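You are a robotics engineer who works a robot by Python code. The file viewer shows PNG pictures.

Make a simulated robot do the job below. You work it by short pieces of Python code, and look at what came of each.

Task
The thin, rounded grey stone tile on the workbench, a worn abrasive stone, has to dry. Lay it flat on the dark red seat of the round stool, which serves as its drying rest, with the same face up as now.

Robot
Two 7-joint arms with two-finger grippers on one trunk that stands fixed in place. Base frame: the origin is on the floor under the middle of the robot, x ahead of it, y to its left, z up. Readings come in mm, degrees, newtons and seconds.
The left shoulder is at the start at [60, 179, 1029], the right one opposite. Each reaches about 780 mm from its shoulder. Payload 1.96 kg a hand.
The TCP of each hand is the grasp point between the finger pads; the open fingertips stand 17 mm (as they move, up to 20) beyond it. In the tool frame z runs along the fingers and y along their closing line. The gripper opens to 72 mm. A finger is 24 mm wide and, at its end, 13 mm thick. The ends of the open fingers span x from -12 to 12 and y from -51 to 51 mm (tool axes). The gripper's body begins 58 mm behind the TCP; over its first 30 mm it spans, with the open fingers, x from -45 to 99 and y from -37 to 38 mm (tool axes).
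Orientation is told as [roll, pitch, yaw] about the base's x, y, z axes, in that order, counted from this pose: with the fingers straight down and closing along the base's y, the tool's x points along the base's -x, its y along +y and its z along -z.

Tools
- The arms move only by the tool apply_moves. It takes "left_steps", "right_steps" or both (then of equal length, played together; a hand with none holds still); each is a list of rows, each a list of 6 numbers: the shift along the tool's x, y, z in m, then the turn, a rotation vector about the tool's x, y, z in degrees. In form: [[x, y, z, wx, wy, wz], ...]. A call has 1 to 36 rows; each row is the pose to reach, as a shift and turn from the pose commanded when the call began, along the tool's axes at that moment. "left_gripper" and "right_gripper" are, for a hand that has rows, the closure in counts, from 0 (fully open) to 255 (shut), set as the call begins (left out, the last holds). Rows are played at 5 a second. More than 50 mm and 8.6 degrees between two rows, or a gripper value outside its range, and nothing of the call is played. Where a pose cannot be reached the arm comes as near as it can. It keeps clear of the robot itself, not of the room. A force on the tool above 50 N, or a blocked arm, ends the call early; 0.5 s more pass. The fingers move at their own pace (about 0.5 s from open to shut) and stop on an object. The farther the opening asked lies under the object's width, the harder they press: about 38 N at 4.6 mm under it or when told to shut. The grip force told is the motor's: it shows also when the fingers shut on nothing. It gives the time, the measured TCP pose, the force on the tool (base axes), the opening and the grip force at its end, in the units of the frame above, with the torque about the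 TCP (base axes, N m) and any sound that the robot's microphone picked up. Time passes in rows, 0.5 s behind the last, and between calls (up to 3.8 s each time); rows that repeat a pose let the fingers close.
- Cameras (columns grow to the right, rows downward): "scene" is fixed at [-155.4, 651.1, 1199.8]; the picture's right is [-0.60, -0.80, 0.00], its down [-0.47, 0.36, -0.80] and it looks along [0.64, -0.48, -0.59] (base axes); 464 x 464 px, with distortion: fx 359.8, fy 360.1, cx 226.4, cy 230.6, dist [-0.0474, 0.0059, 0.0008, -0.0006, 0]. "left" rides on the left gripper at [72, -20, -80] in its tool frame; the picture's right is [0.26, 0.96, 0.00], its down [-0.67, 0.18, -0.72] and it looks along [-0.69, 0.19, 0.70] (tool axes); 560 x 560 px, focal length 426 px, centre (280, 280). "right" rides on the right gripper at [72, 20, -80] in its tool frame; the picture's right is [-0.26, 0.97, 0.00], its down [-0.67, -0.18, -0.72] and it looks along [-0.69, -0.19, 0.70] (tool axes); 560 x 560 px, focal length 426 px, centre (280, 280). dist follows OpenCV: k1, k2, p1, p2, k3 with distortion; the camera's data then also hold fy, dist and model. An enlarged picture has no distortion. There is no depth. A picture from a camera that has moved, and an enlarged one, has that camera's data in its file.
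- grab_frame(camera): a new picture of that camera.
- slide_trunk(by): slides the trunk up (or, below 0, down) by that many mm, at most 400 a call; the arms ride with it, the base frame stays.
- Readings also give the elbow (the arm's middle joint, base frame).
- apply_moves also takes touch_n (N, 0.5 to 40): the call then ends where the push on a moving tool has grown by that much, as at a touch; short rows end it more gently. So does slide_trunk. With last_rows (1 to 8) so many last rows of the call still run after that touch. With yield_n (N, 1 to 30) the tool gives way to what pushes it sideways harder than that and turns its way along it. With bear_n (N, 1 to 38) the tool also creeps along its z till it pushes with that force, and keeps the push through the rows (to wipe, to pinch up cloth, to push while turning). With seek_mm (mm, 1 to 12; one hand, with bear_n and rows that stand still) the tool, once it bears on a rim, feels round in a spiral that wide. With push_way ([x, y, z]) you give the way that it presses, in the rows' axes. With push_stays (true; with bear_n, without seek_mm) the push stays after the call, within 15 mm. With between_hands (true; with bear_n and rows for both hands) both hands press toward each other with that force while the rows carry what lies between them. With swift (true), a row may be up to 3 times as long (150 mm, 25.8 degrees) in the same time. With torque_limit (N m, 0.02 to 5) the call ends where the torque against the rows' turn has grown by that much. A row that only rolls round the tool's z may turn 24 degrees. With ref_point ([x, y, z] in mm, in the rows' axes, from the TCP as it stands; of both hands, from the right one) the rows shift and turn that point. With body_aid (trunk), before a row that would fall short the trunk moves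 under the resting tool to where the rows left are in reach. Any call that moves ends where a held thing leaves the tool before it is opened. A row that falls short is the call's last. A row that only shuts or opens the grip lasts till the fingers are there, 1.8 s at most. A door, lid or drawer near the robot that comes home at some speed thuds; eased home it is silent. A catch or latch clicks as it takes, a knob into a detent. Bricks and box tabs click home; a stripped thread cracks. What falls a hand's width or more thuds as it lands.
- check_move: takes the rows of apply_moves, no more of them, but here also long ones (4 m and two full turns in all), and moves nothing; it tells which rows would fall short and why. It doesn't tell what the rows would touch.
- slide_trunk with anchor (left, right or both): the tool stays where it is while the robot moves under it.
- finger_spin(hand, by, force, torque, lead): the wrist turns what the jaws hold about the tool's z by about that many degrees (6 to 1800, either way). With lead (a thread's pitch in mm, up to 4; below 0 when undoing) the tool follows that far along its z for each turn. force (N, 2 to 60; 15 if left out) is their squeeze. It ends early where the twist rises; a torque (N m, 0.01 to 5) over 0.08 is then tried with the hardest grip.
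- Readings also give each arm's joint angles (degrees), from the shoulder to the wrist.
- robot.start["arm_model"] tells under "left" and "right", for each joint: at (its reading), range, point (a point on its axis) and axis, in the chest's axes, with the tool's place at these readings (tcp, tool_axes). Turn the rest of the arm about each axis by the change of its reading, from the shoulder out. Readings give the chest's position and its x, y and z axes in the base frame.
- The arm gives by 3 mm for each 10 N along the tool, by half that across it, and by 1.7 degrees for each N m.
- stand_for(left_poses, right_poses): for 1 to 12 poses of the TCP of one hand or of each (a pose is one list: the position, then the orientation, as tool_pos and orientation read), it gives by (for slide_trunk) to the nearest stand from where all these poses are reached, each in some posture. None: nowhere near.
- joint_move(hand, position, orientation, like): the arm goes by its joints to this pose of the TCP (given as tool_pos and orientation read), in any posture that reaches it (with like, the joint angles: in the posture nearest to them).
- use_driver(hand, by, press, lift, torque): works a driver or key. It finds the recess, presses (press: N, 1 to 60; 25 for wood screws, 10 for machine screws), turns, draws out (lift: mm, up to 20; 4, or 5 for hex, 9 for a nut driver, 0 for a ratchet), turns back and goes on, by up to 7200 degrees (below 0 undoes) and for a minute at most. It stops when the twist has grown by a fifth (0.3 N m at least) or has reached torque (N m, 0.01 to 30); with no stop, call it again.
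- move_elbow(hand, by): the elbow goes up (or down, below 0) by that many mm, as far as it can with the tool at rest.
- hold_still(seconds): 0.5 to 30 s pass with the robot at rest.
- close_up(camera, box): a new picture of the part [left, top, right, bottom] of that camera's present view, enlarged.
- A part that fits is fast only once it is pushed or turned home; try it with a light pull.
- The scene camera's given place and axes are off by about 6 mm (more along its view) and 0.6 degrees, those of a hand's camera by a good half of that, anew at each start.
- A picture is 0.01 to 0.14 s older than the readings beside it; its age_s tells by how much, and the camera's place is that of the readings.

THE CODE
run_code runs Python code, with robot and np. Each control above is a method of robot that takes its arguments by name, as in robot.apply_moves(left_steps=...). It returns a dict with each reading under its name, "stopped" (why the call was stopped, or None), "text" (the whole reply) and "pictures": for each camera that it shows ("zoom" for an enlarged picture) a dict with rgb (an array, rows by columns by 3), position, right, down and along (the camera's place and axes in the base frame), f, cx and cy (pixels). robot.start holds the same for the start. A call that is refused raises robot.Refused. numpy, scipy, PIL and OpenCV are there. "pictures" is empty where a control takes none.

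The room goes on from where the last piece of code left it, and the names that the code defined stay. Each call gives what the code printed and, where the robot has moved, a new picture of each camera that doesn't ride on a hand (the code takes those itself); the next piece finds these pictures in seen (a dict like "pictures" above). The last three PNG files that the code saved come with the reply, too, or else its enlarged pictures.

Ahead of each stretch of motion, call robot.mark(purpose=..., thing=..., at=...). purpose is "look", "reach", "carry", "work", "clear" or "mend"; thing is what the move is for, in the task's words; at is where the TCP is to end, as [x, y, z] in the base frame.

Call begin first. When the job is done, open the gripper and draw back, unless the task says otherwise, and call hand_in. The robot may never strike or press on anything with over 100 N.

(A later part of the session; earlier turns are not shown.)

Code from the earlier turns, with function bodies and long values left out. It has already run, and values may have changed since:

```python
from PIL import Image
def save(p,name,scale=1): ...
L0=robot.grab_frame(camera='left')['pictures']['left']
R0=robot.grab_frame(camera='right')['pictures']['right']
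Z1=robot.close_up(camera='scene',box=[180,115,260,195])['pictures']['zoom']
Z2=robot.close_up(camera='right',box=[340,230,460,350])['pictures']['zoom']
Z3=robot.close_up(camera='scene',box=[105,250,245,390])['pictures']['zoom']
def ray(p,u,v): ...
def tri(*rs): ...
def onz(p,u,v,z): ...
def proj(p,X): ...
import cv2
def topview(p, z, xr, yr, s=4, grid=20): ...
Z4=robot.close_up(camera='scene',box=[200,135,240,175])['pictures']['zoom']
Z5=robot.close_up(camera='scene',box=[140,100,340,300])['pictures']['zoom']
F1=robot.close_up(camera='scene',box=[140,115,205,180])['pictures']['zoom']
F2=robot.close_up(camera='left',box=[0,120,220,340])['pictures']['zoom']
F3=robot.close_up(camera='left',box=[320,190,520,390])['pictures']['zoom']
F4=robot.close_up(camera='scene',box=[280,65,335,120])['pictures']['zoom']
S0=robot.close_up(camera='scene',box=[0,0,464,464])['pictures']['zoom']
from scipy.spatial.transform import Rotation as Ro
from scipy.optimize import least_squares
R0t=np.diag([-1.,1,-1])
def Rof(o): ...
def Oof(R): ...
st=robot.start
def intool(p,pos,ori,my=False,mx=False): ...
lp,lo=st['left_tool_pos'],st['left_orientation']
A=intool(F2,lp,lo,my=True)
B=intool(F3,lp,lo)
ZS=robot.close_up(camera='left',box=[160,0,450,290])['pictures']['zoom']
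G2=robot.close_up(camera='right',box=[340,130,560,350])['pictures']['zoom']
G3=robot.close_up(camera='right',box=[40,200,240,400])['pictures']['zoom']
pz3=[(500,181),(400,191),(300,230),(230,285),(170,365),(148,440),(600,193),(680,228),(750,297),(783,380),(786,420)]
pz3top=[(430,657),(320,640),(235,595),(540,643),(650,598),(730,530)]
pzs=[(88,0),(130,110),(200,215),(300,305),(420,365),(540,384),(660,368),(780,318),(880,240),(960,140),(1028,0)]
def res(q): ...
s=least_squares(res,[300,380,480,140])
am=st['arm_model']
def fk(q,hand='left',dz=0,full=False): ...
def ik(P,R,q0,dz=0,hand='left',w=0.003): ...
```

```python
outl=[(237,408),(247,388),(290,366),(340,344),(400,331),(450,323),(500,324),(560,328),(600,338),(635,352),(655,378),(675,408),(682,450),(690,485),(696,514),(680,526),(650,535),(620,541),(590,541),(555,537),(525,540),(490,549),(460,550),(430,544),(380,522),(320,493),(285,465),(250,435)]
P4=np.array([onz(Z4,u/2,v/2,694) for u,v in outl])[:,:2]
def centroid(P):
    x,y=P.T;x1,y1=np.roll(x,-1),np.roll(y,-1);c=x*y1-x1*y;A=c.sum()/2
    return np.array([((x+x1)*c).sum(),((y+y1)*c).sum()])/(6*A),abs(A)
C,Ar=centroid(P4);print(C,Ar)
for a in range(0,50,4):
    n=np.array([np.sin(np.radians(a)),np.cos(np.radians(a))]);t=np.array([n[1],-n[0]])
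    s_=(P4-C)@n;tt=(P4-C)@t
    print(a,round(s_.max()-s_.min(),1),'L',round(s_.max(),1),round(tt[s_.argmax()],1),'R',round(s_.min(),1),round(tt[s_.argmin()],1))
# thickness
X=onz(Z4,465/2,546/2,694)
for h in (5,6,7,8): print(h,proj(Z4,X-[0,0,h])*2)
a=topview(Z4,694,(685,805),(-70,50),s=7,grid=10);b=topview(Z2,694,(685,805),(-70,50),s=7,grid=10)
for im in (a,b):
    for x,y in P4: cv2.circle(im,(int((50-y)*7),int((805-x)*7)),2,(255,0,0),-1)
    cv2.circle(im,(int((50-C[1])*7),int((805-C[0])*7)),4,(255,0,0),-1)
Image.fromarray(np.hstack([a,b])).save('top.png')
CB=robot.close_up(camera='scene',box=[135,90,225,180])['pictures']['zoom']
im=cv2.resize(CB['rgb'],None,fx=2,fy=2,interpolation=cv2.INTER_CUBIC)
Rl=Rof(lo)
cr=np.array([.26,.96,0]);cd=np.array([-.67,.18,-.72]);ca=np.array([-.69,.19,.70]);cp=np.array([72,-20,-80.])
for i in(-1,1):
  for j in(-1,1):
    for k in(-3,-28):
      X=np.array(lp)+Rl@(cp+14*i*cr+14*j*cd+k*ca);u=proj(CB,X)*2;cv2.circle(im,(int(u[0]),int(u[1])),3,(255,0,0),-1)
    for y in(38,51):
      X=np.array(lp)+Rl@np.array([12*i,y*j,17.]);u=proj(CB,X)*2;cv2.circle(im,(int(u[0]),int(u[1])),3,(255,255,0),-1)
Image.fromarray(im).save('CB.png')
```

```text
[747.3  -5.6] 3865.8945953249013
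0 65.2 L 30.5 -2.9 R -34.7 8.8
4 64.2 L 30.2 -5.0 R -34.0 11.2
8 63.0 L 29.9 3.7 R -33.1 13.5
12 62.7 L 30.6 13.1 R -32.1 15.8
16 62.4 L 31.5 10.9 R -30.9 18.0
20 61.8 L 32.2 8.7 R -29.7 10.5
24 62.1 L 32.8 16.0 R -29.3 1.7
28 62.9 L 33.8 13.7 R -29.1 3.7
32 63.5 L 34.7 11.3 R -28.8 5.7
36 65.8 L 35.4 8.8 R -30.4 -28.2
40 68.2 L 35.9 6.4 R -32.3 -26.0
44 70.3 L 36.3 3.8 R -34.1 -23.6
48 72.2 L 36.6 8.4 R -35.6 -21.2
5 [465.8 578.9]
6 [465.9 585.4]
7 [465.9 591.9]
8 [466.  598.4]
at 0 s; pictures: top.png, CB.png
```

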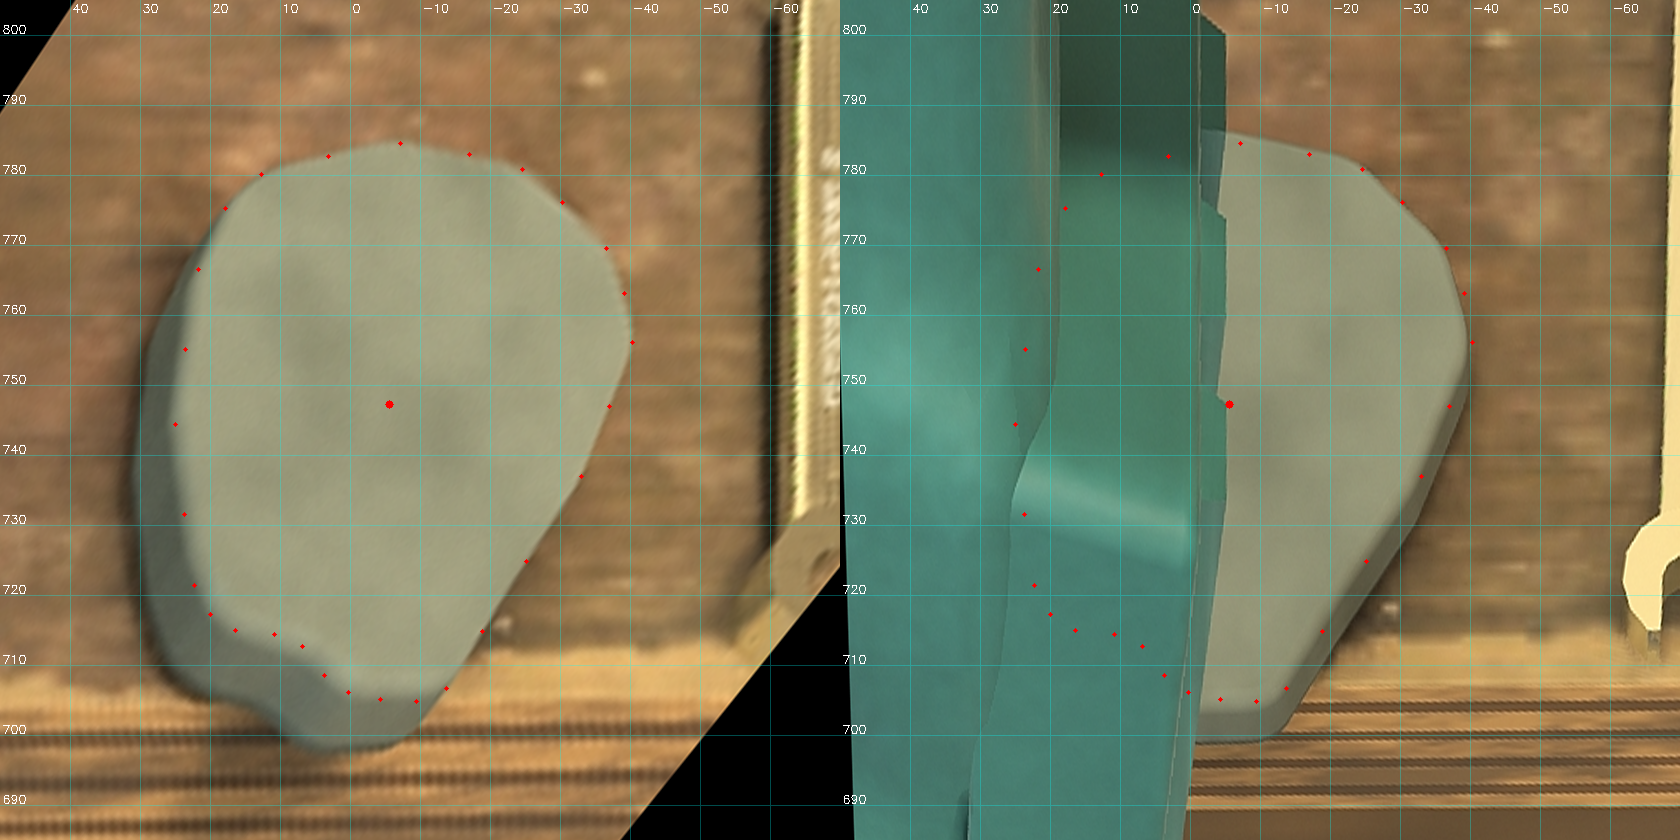

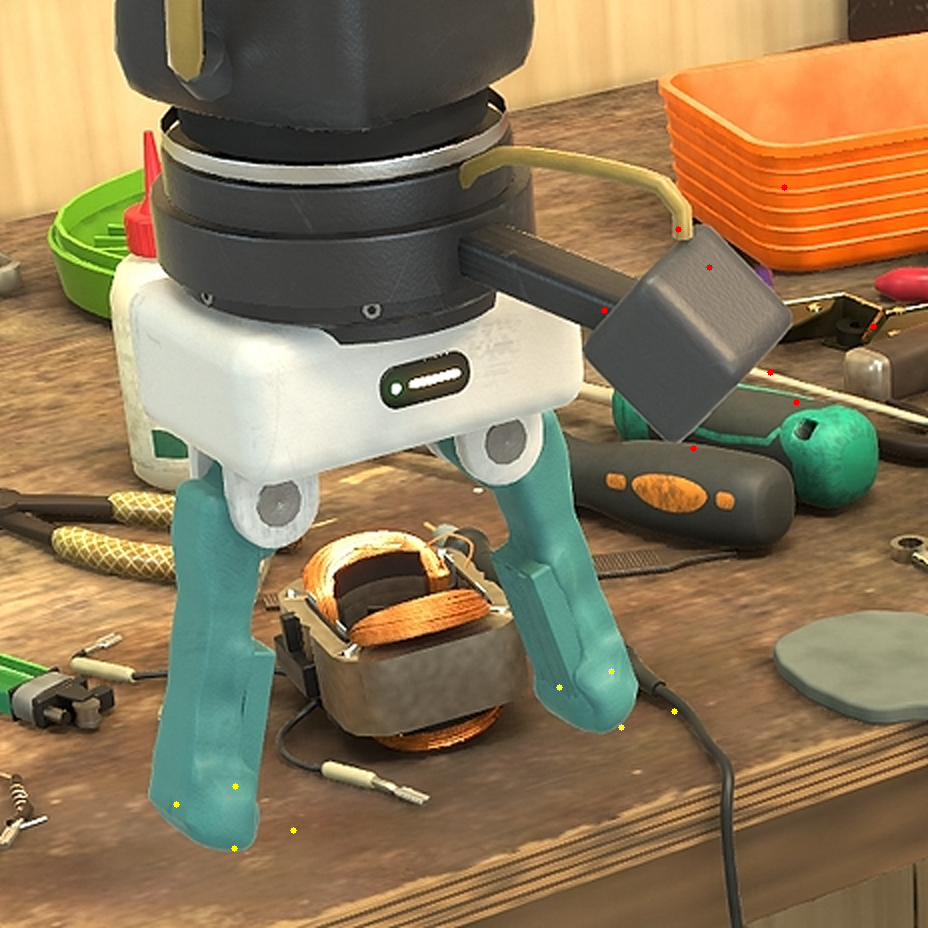

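```python
for dz in (-100,-130,-160):
  for th in (42,44,46):
    R=Rof([0,-th,-15]);
    print(dz,th,[(ik(np.array(P),R,[-15,70,0,40,0,20,0],dz)) for P in ([748,-6,706.],[725,0,752.])])
print(ik(np.array([447,367,465.]),Rof([0,-44,20]),[20,50,0,100,0,-20,0],-130))
print(robot.stand_for(left_poses=[[748,-6,706,0,-44,-15],[725,0,752,0,-44,-15],[447,367,460,0,-44,20]])['text'])
def rows_to(P0,Rr0,poses):
    return [list(Rr0.T@(np.array(P)-P0)/1000)+list(np.degrees(Ro.from_matrix(Rr0.T@R).as_rotvec())) for P,R in poses]
def ease(n): 
    s=np.arange(1,n+1)/n;return (1-np.cos(np.pi*s))/2
def bez(pts,s):
    pts=[np.array(p,float) for p in pts]
    while len(pts)>1: pts=[(1-s)*a+s*b for a,b in zip(pts,pts[1:])]
    return pts[0]
def show(r):
    for k in ('stopped','t','left_tool_pos','left_orientation','left_contact_force','left_torque','left_gripper_width','left_finger_force','left_joint angles','chest position'): print(k,r.get(k))
```

```text
-100 42 [(array([-13.9,  91. ,   8.5,  13.6, -10. ,  33.1,   1.7]), np.float64(5.709854901163369)), (array([-15. ,  69.5,   0. ,  45.3,   0. ,  23.2,  -0. ]), np.float64(2.7304578447712315e-05))]
-100 44 [(array([-14.3,  91.4,   4.9,  13.6,  -5.8,  30.9,   1. ]), np.float64(1.9457374860241479)), (array([-15. ,  68.3,   0. ,  48.4,   0. ,  19.3,  -0. ]), np.float64(6.228712318525722e-05))]
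-100 46 [(array([-15. ,  87.1,   0. ,  22.5,   0. ,  24.4,  -0. ]), np.float64(0.0006956760535988859)), (array([-15. ,  67.4,   0. ,  51.1,  -0. ,  15.5,  -0. ]), np.float64(9.025975135133082e-05))]
-130 42 [(array([-14.3,  88. ,   5.4,  13.6,  -6.2,  36.3,   1. ]), np.float64(2.464793083560123)), (array([-15. ,  66. ,   0. ,  46.2,   0. ,  25.8,  -0. ]), np.float64(3.684905982993559e-05))]
-130 44 [(array([-15. ,  83.8,   0. ,  22.2,   0. ,  30. ,  -0. ]), np.float64(0.0007679509306067591)), (array([-15. ,  64.8,   0. ,  49.3,   0. ,  21.9,  -0. ]), np.float64(6.936265434423844e-05))]
-130 46 [(array([-15. ,  80.3,   0. ,  29.7,   0. ,  24. ,  -0. ]), np.float64(0.00024109192105733384)), (array([-15. ,  63.7,   0. ,  52.1,   0. ,  18.2,  -0. ]), np.float64(9.629854123446835e-05))]
-160 42 [(array([-14.8,  85. ,   1.3,  13.6,  -1.4,  39.3,   0.2]), np.float64(0.6495220339568092)), (array([-15. ,  63.1,   0. ,  45.9,   0. ,  29. ,  -0. ]), np.float64(3.8113511339504924e-05))]
-160 44 [(array([-15. ,  78.4,   0. ,  26.8,   0. ,  30.8,  -0. ]), np.float64(0.00039132921838563005)), (array([-15. ,  61.7,   0. ,  49.2,   0. ,  25. ,  -0. ]), np.float64(6.912235474059171e-05))]
-160 46 [(array([-15. ,  75.6,   0. ,  32.9,   0. ,  25.5,  -0. ]), np.float64(0.00014953451622977946)), (array([-15. ,  60.6,   0. ,  52.2,   0. ,  21.2,  -0. ]), np.float64(9.634840144527674e-05))]
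(array([ 27. ,  79.7,  -1.3, 101.1,  -8.4, -45. ,   1.6]), np.float64(0.00011928664783137139))
by: None
at 0 s; pictures: scene
```

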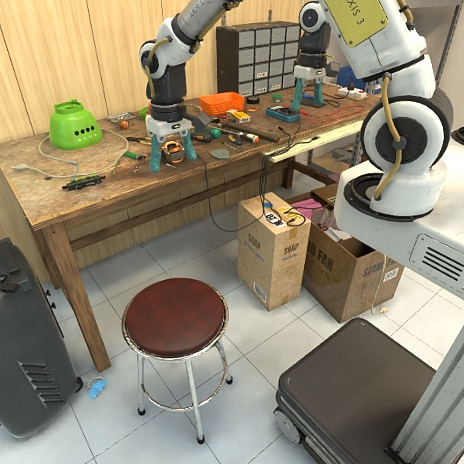

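```python
for th in (44,46,48,50,55,60,70):
    print(th,robot.stand_for(left_poses=[[748,-6,706,0,-th,-15]])['text'],'|',robot.stand_for(left_poses=[[447,367,460,0,-th,20]])['text'])
P0=np.array(lp);Rr0=Rof(lo)
for th in (44,46,48):
    print(th,robot.check_move(left_steps=rows_to(P0,Rr0,[([725,0,752+150],Rof([0,-th,-15])),([748,-6,706+150],Rof([0,-th,-15]))]))['text'])
```

```text
44 by: None | by: -100.0
46 by: None | by: -100.0
48 by: None | by: -100.0
50 by: None | by: -100.0
55 by: None | by: -100.0
60 by: -200.0 | by: -100.0
70 by: -200.0 | by: -200.0
44 every row is in reach
46 every row is in reach
48 every row is in reach
at 0 s; pictures: scene
```

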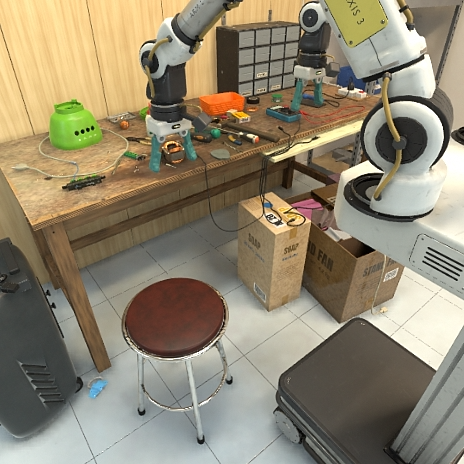

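```python
for dz in (130,150):
  for th in (45,46):
    for x in (752,757,762):
        print(dz,th,x,robot.check_move(left_steps=rows_to(P0,Rr0,[([725,0,752+dz],Rof([0,-th,-15])),([x,-6,702+dz],Rof([0,-th,-15]))]))['text'][:200])
```

```text
130 45 752 every row is in reach
130 45 757 left hand would fall short: row 2 (row 2: the arm is stretched; short by 6.0 mm and 0.0 degrees; the last pose is in reach with the trunk moved by -50.0 mm; with body_aid the robot looks for a place f
130 45 762 left hand would fall short: row 2 (row 2: the arm is stretched; short by 13.0 mm and 0.0 degrees; no clear posture reaches the last pose from here; with body_aid the robot looks for a place from which
130 46 752 every row is in reach
130 46 757 every row is in reach
130 46 762 left hand would fall short: row 2 (row 2: the arm is stretched; short by 10.0 mm and 0.0 degrees; no clear posture reaches the last pose from here; with body_aid the robot looks for a place from which
150 45 752 every row is in reach
150 45 757 every row is in reach
150 45 762 left hand would fall short: row 2 (row 2: the arm is stretched; short by 11.0 mm and 0.0 degrees; no clear posture reaches the last pose from here; with body_aid the robot looks for a place from which
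150 46 752 every row is in reach
150 46 757 every row is in reach
150 46 762 left hand would fall short: row 2 (row 2: the arm is stretched; short by 7.0 mm and 0.0 degrees; no clear posture reaches the last pose from here; with body_aid the robot looks for a place from which
at 0 s; pictures: scene
```

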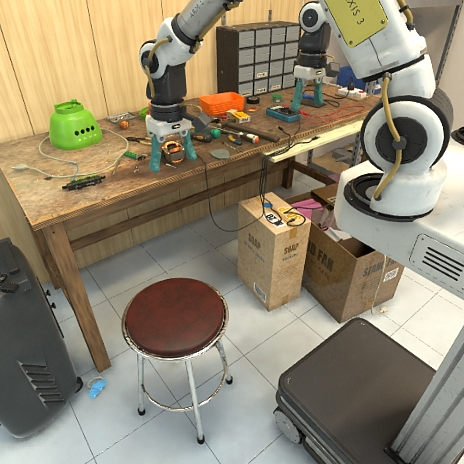

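```python
TH=46
PRE=np.array([722,1,754.])
robot.mark(purpose='reach',thing='thin grey stone tile',at=[748,-6,707])
r=robot.slide_trunk(by=-135);show(r)
L1=robot.grab_frame(camera='left')['pictures']['left']
R1=robot.grab_frame(camera='right')['pictures']['right']
P0=np.array(r['left_tool_pos']);o0=np.array(r['left_orientation']);Rr0=Rof(o0)
o1=np.array([0,-TH,-15.])
poses=[(bez([P0,[560,90,760],PRE],s),Rof(o0+(o1-o0)*s)) for s in ease(17)]
rows=rows_to(P0,Rr0,poses)
c=robot.check_move(left_steps=rows)['text'];print(c)
if 'every row' in c:
    r=robot.apply_moves(left_steps=rows,left_gripper=0);show(r)
    cmdP,cmdR=poses[-1]
    rPre=r
    L2=robot.grab_frame(camera='left')['pictures']['left'];save(L2,'L2.png',2)
    save(R1,'R1.png');save(L1,'L1.png')
```

```text
stopped None
t 2.2
left_tool_pos [447.0, 326.6, 753.2]
left_orientation [-0.1, 0.1, 0.0]
left_contact_force [-0.6, -0.3, 0.2]
left_torque [-0.03, -0.04, 0.0]
left_gripper_width 71.8
left_finger_force 0.0
left_joint angles [21.7, 26.7, 0.8, 103.8, -0.4, 49.6, -20.6]
chest position [2.0, 0.5, 893.9]
every row is in reach
stopped None
t 6.9
left_tool_pos [722.1, 1.0, 755.2]
left_orientation [0.1, -46.1, -14.9]
left_contact_force [-0.5, -0.3, -0.3]
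left_torque [0.02, -0.05, -0.03]
left_gripper_width 71.8
left_finger_force 0.2
left_joint angles [-13.4, 60.5, 3.4, 56.1, -7.4, 17.5, 5.0]
chest position [2.0, -0.6, 893.1]
at 7 s; pictures: scene, L2.png, R1.png, L1.png
```

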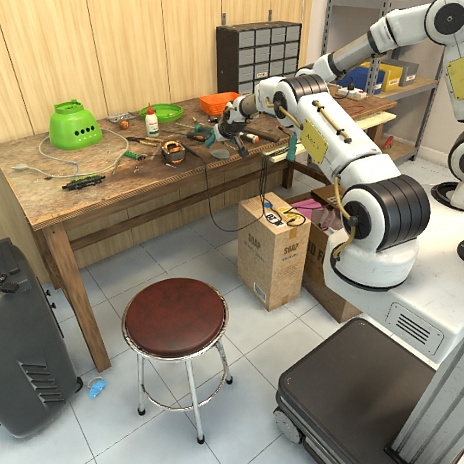

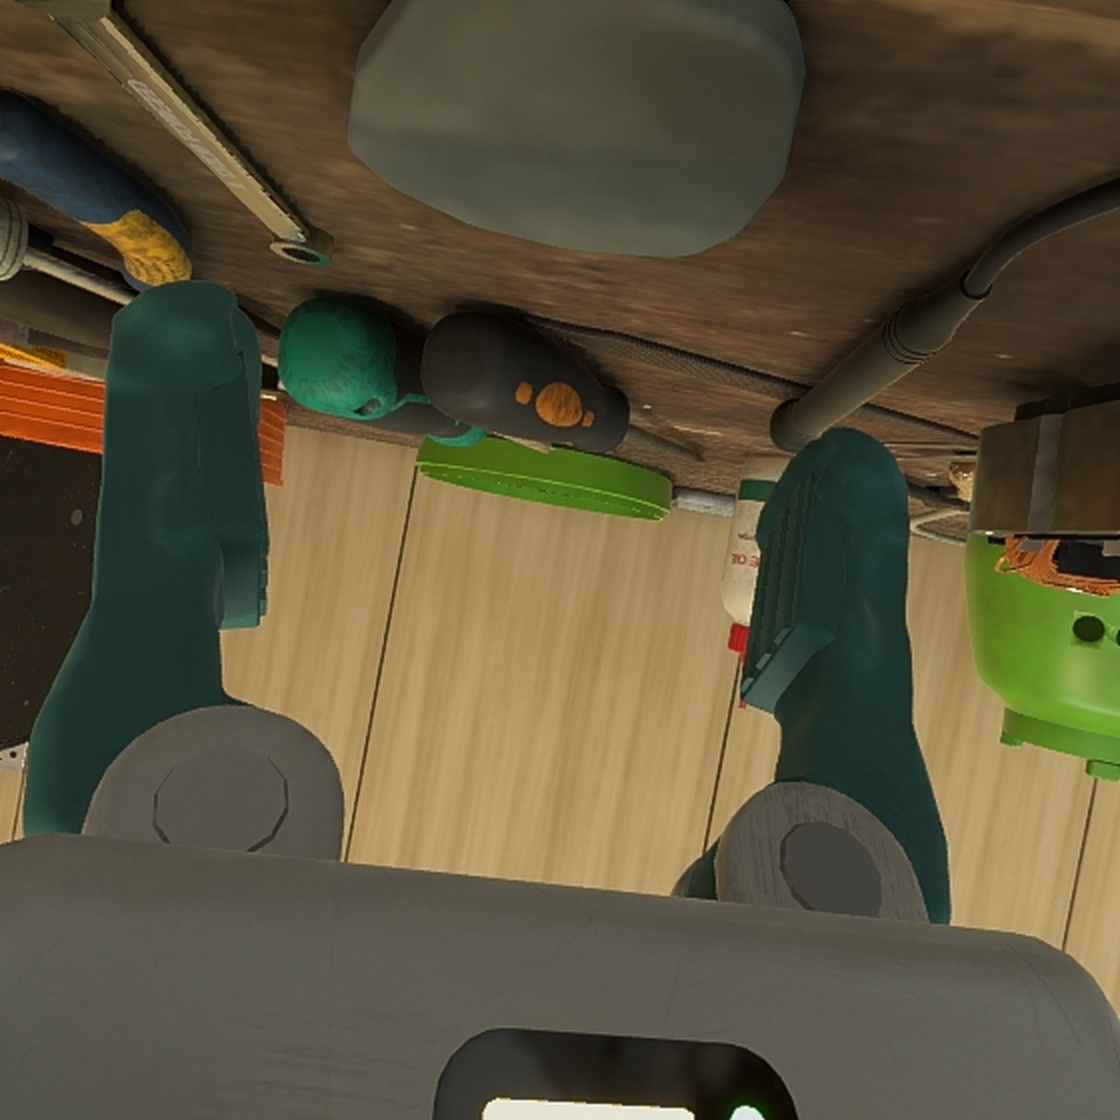

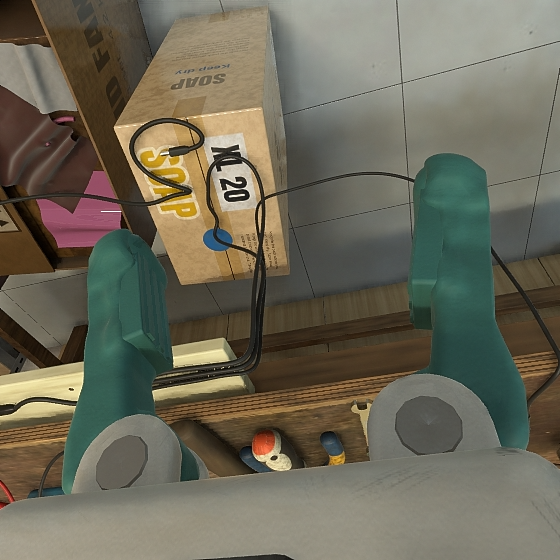

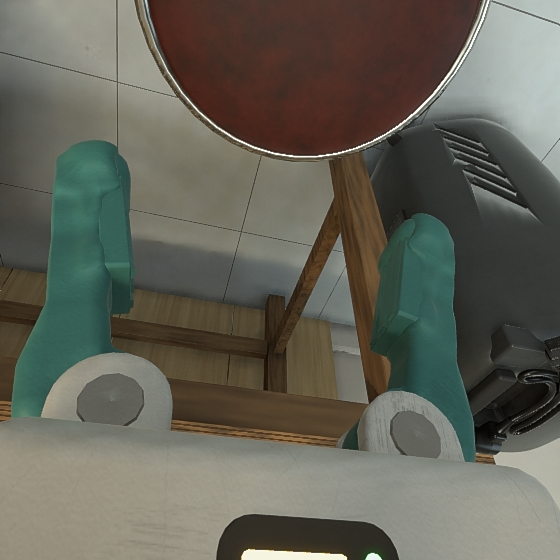

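```python
np.set_printoptions(precision=2,suppress=True)
T2=intool(L2,rPre['left_tool_pos'],rPre['left_orientation']);print(T2['position'],T2['right'],T2['along'])
print(intool(L1,[447.0, 326.6, 753.2],[-0.1,0.1,0])['position'])
print('ring',tri(ray(L2,300/2,253/2),ray(Z2,110/1.5,787/1.5)),tri(ray(L2,300/2,253/2),ray(Z1,504/2,319/2)))
Z6=robot.close_up(camera='scene',box=[195,105,265,175])['pictures']['zoom'];save(Z6,'Z6.png',2)
ims=[]
for z in (694,691):
    im=topview(L2,z,(685,835),(-80,50),s=6,grid=10)
    im=np.clip(im*1.6,0,255).astype(np.uint8)
    for x,y in P4: cv2.circle(im,(int((50-y)*6),int((835-x)*6)),2,(255,0,0),-1)
    ims.append(im)
Image.fromarray(np.hstack(ims)).save('top.png')
# mirror calibration for several assumed camera y
for cy_ in (-15,-15.5,-16,-16.5,-17):
    A=intool(F2,lp,lo,my=True);B=intool(F3,lp,lo)
    A['position']=np.array([70.3,-cy_,-79.2]);B['position']=np.array([70.3,cy_,-79.2])
    print(cy_,[tri(ray(A,a[0]/1.5,a[1]/1.5),ray(B,b[0]/1.5,b[1]/1.5))[0].round(1) for a,b in [((495,545),(335,505)),((495,738),(212,672)),((458,248),(370,235)),((218,143),(540,165)),((204,245),(562,222))]])
```

```text
[ 71.46 -19.27 -81.07] [ 0.26  0.97 -0.  ] [-0.69  0.19  0.7 ]
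[ 72.04 -19.74 -80.44]
ring (array([803.01, -73.67, 705.63]), [2.1, 2.1]) (array([834.23, -85.65, 690.27]), [6.0, 6.0])
-15 [array([  9.6,  28. , -20.3]), array([ -5. ,  27.6, -20.8]), array([ 8.9, 35.9,  3.9]), array([ 5.4, 53.8, 17.5]), array([ 9.8, 48.4,  2.9])]
-15.5 [array([  7.6,  28.9, -18.4]), array([ -7.5,  28.5, -18.9]), array([ 6.8, 37.1,  6.6]), array([ 3.2, 55.6, 20.7]), array([ 7.8, 50. ,  5.6])]
-16 [array([  5.6,  29.9, -16.4]), array([-10. ,  29.4, -17. ]), array([ 4.8, 38.3,  9.4]), array([ 1. , 57.4, 23.9]), array([ 5.8, 51.6,  8.4])]
-16.5 [array([  3.5,  30.8, -14.4]), array([-12.5,  30.4, -15. ]), array([ 2.7, 39.5, 12.2]), array([-1.1, 59.2, 27.1]), array([ 3.8, 53.2, 11.1])]
-17 [array([  1.5,  31.7, -12.5]), array([-15. ,  31.3, -13.1]), array([ 0.7, 40.7, 15. ]), array([-3.3, 60.9, 30.4]), array([ 1.8, 54.8, 13.9])]
at 7 s; pictures: Z6.png, top.png
```

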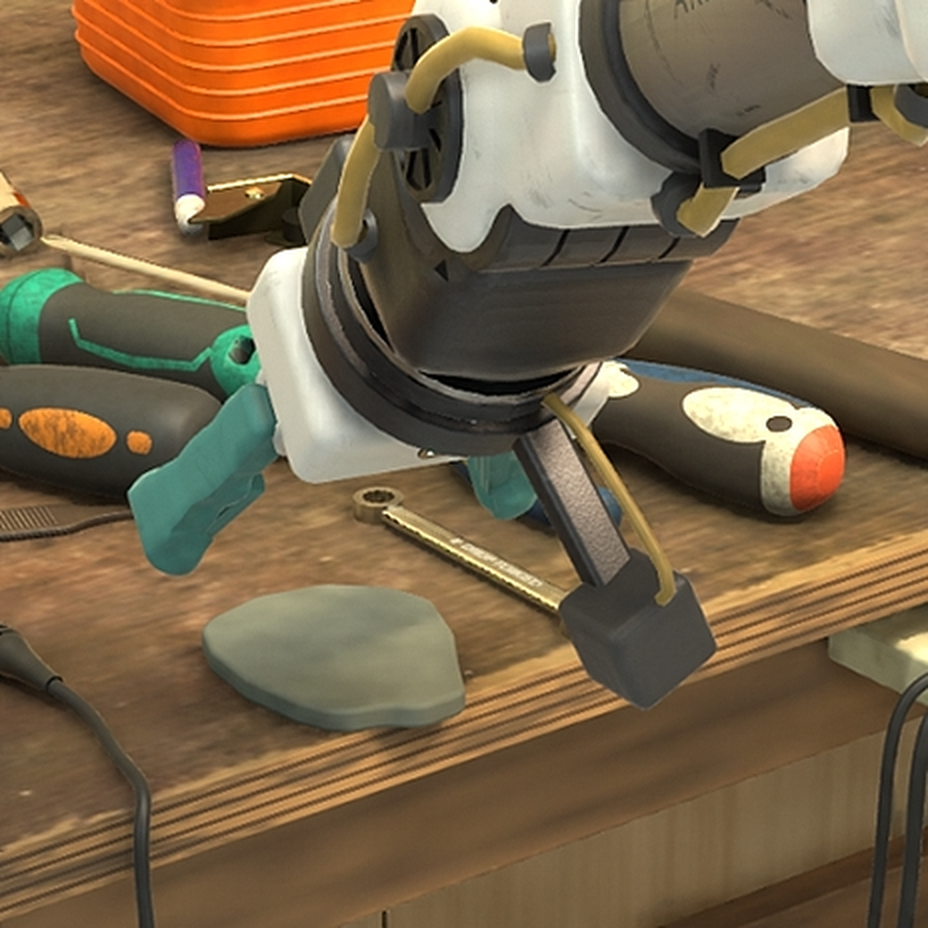

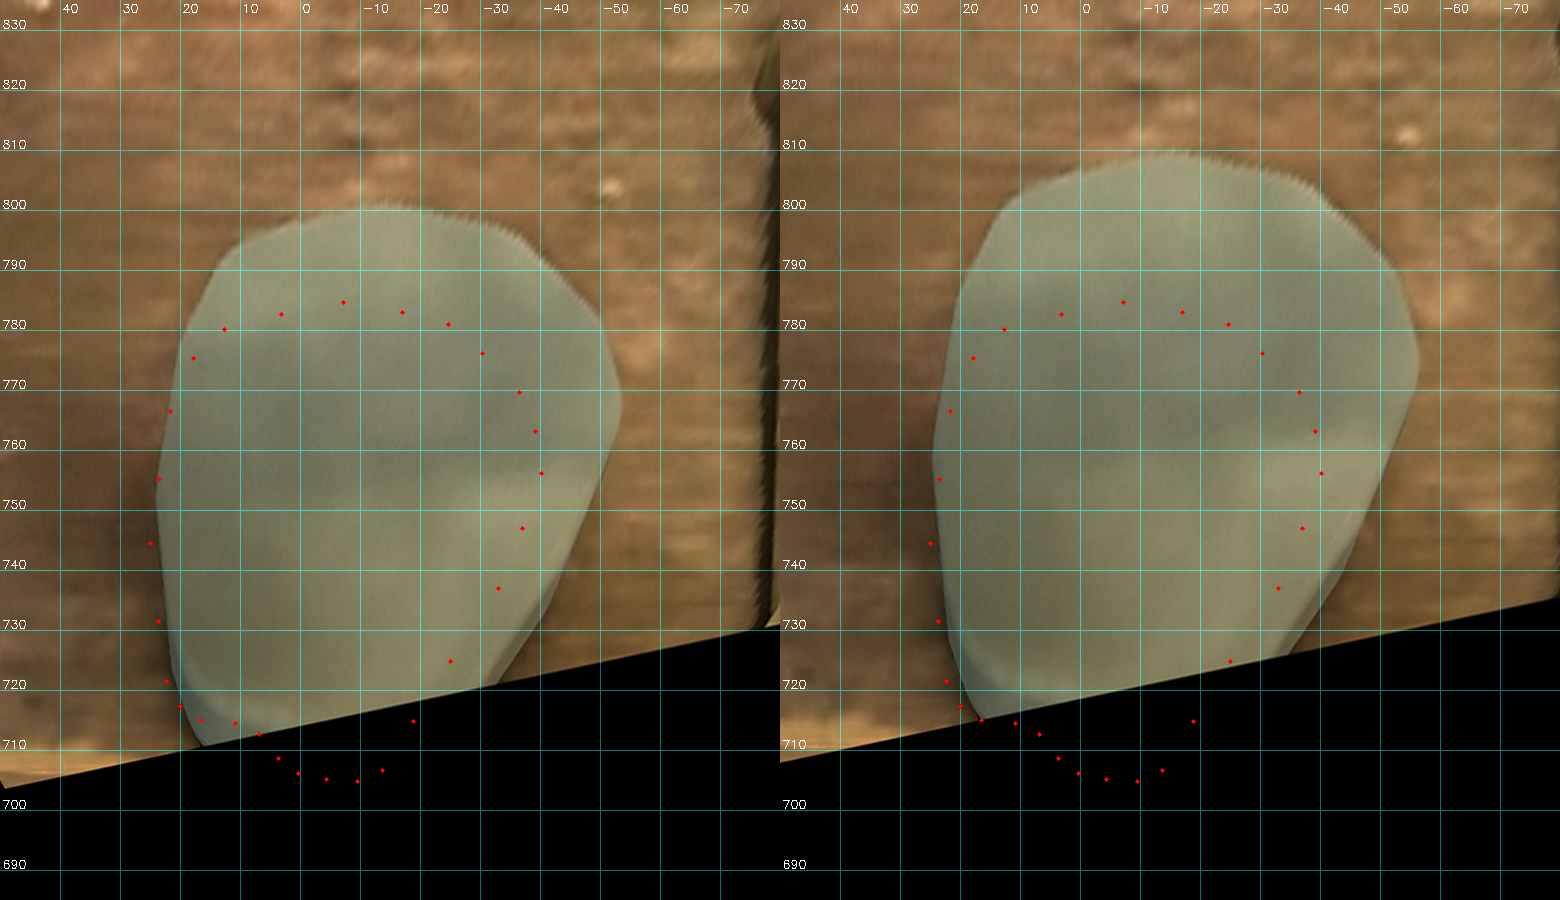

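```python
L2a=robot.close_up(camera='left',box=[110,0,410,300])['pictures']['zoom']
Image.fromarray(cv2.resize(np.clip(L2a['rgb']*1.5,0,255).astype(np.uint8),None,fx=2,fy=2,interpolation=cv2.INTER_CUBIC)).save('L2a.png')
save(R0,'R0.png',2);save(R1,'R1.png',2)
print(rPre['right_tool_pos'],rPre['right_orientation'],R1['position'])
```

```text
[448.5, -70.8, 794.4] [-0.2, 0.1, 0.0] [376.2 -51.1 877.8]
at 7 s; pictures: L2a.png, R0.png, R1.png
```

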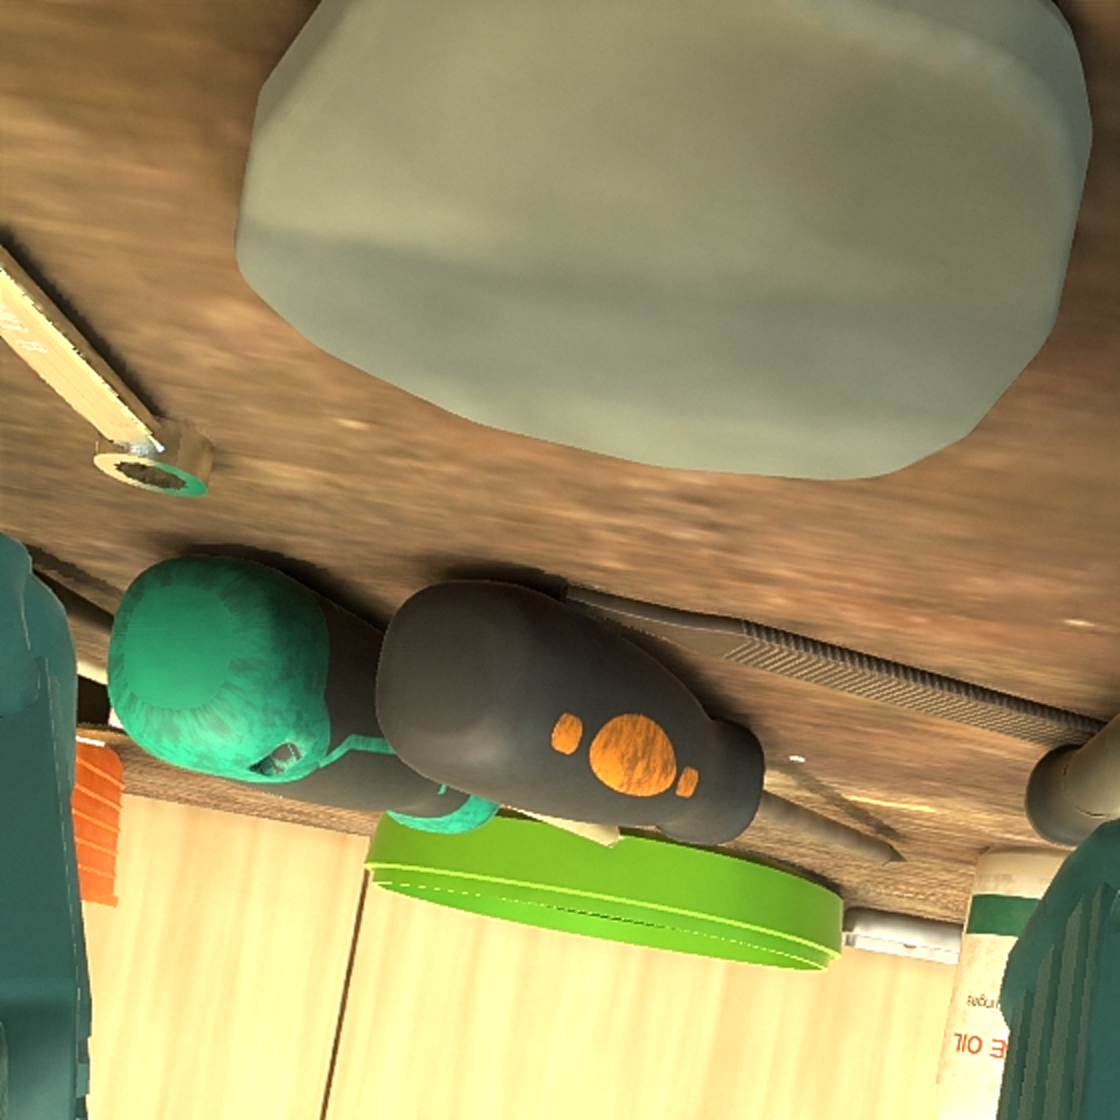

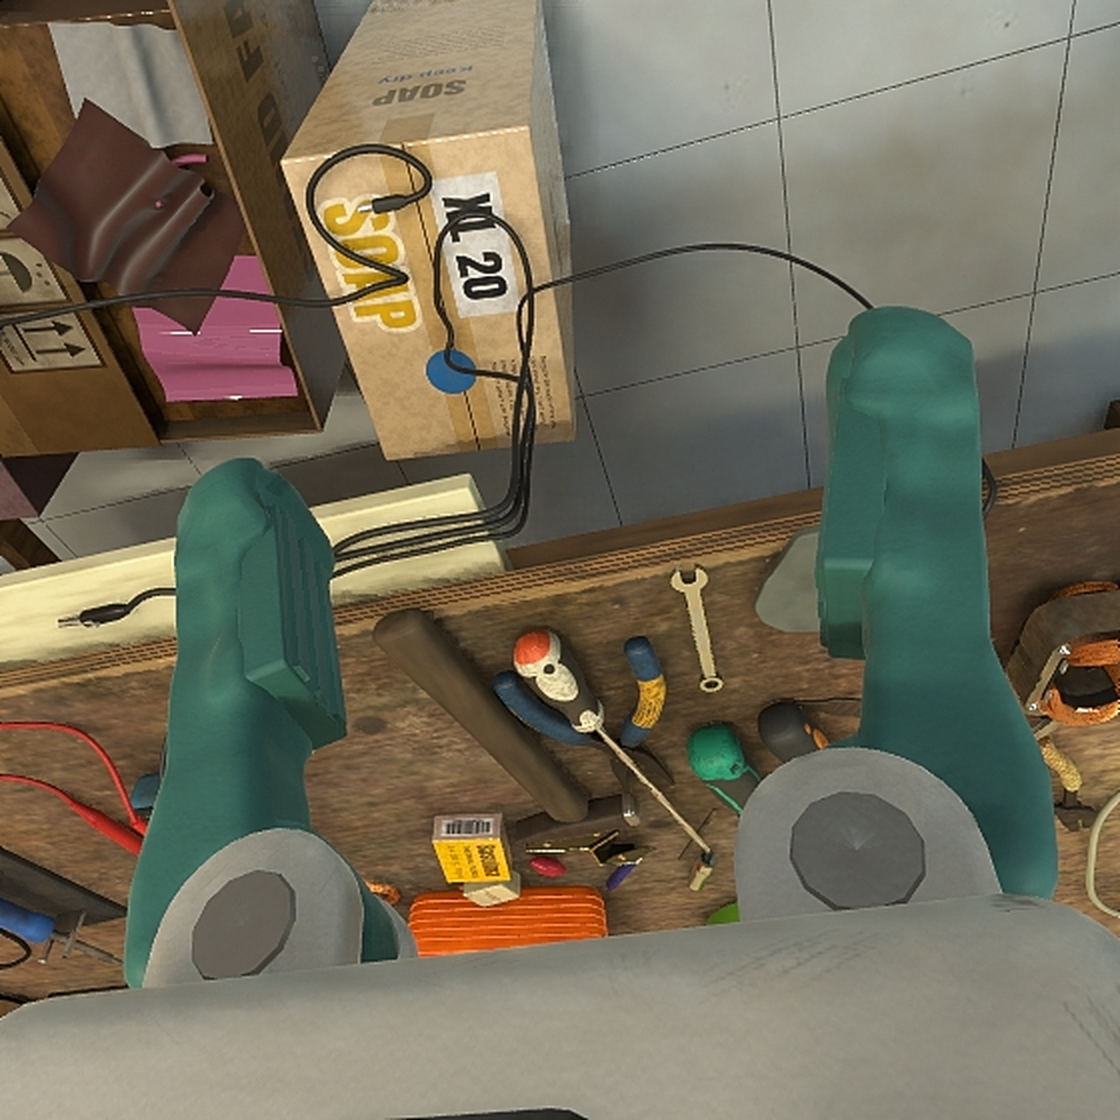

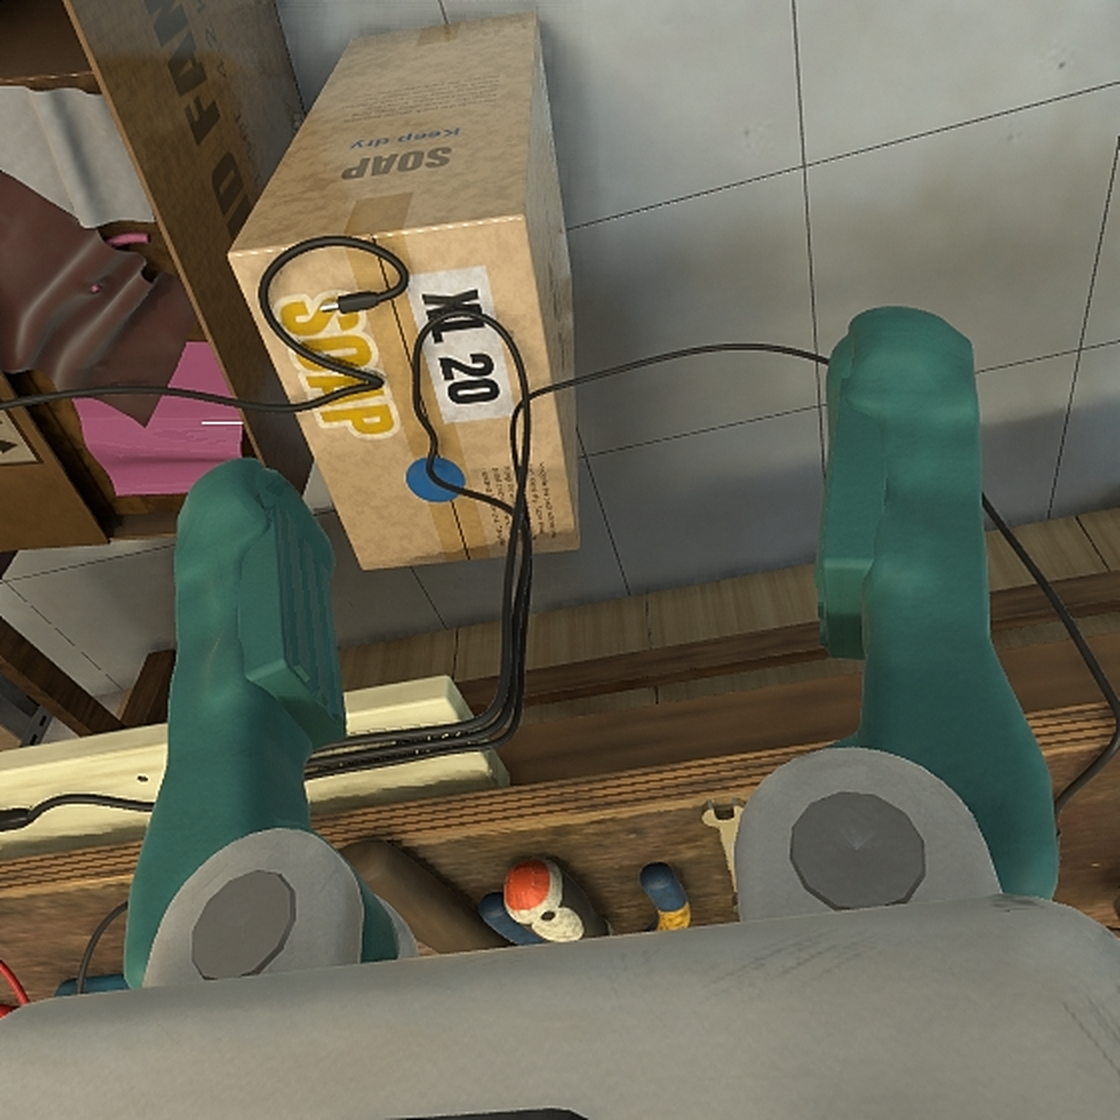

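```python
save(L0,'L0.png',2);save(L1,'L1.png',2)
Z7=robot.close_up(camera='scene',box=[60,190,300,430])['pictures']['zoom'];save(Z7,'Z7.png',2)
```

```text
at 7 s; pictures: L0.png, L1.png, Z7.png
```

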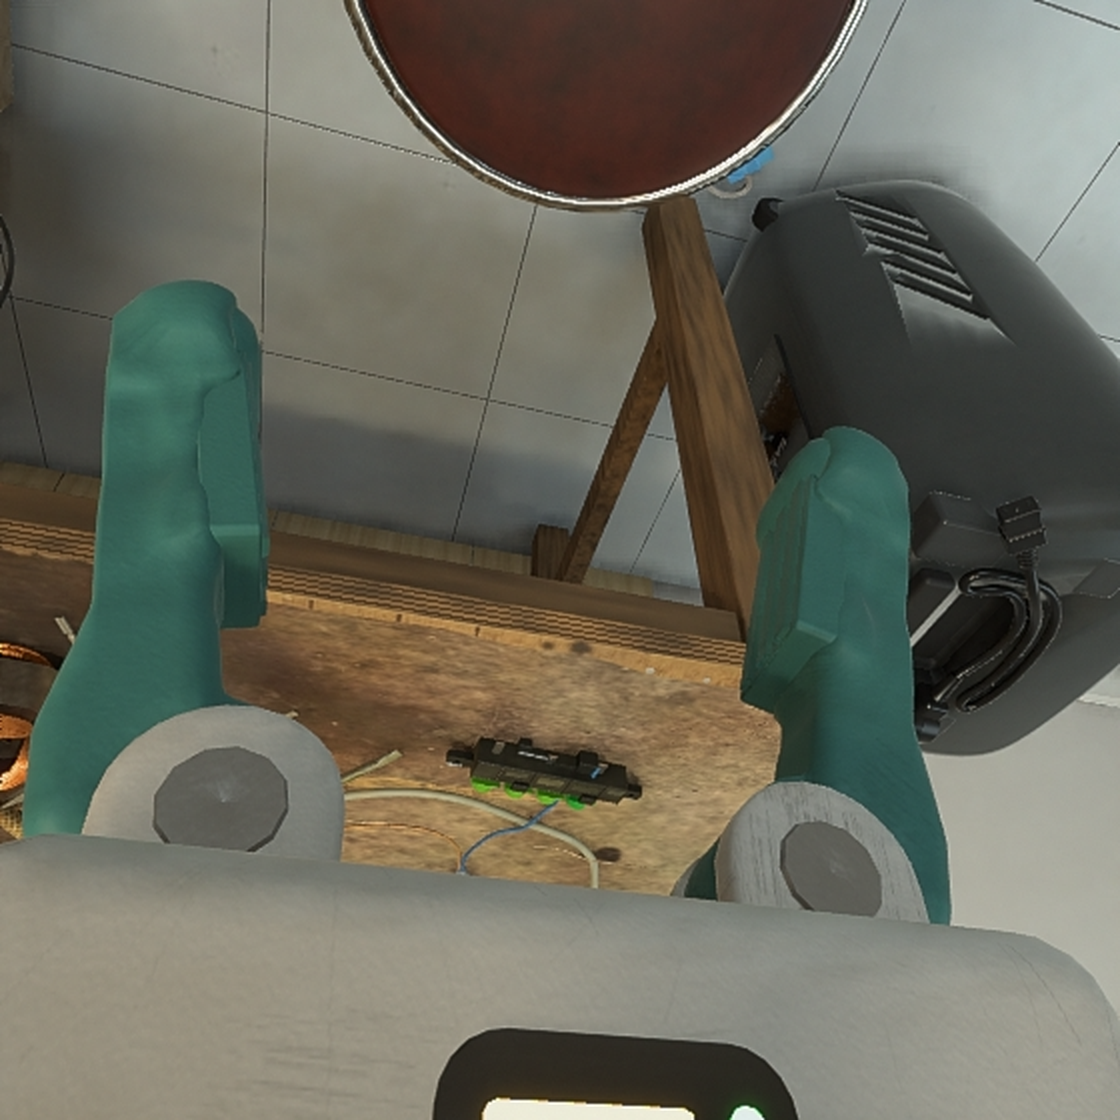

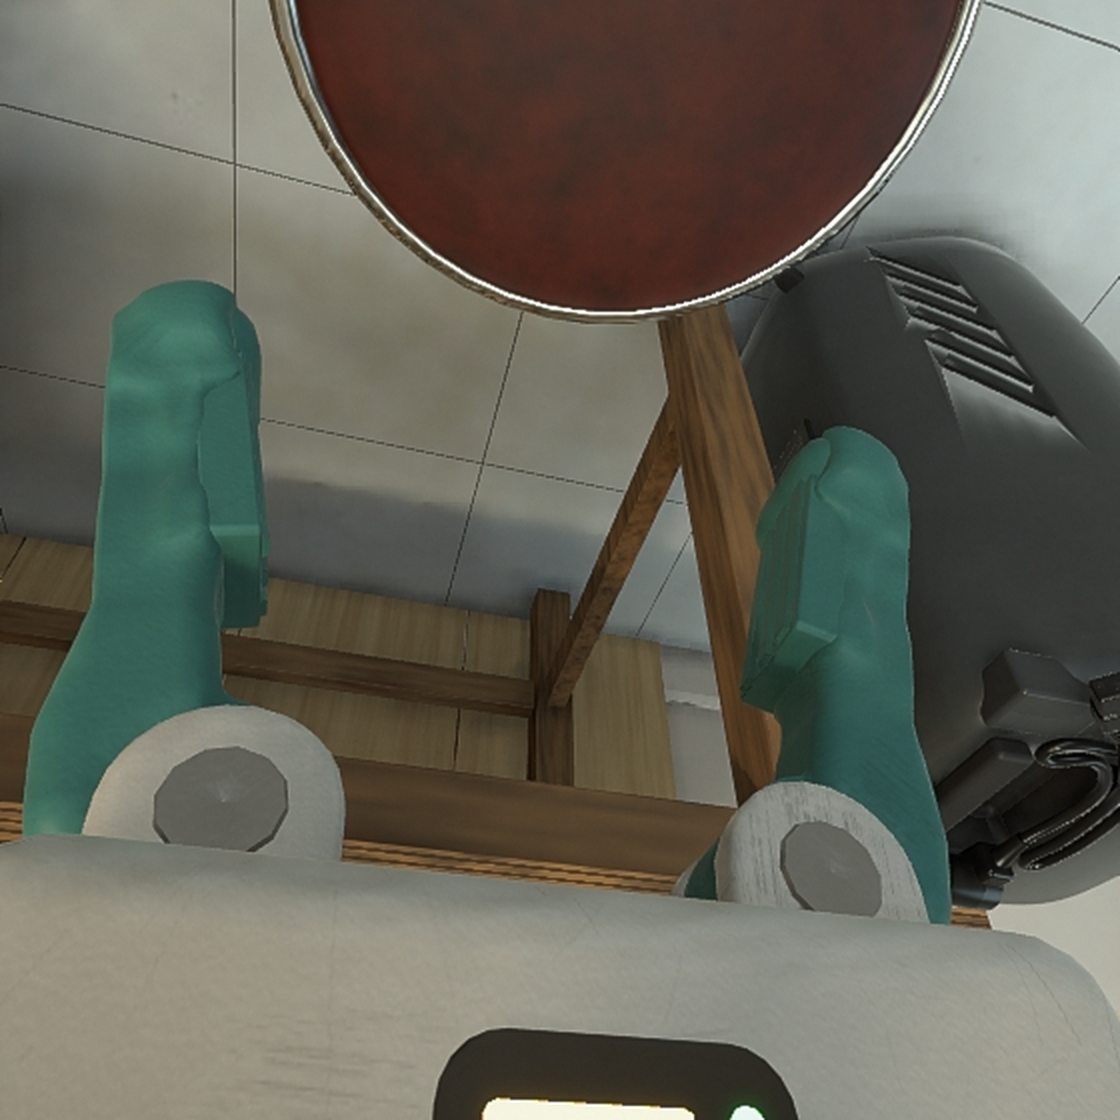

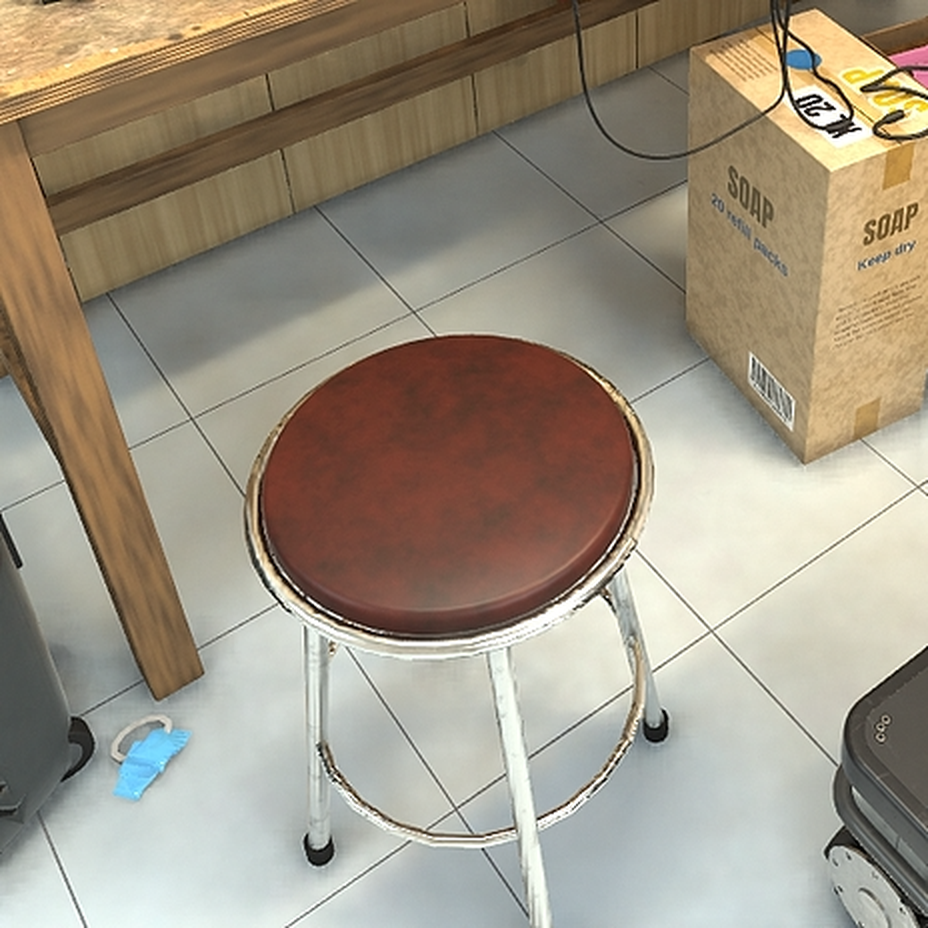

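```python
for n,p,pts in [('Z7',Z7,[(192,419),(413,312),(601,222),(711,631),(456,809)]),('L0',L0,[(267,112),(487,400),(11,297)]),('L1',L1,[(235,163),(482,462)]),('R0',R0,[(778,119),(1071,36),(797,349),(582,397),(1033,295)]),('R1',R1,[(804,166),(821,405),(590,457),(1080,349)])]:
    print(n,[onz(p,u/2,v/2,0)[:2].round() for u,v in pts])
```

```text
Z7 [array([1045.,  411.]), array([1050.,  114.]), array([1053., -184.]), array([458., 105.]), array([454., 404.])]
L0 [array([757.,  90.]), array([1054.,  389.]), array([1058., -210.])]
L1 [array([757.,  91.]), array([1052.,  389.])]
R0 [array([762.,  95.]), array([760., 397.]), array([1064.,   95.]), array([1063., -205.]), array([1063.,  395.])]
R1 [array([762.,  95.]), array([1061.,   97.]), array([1067., -200.]), array([1059.,  395.])]
at 7 s; pictures: none, as the robot has not moved
```

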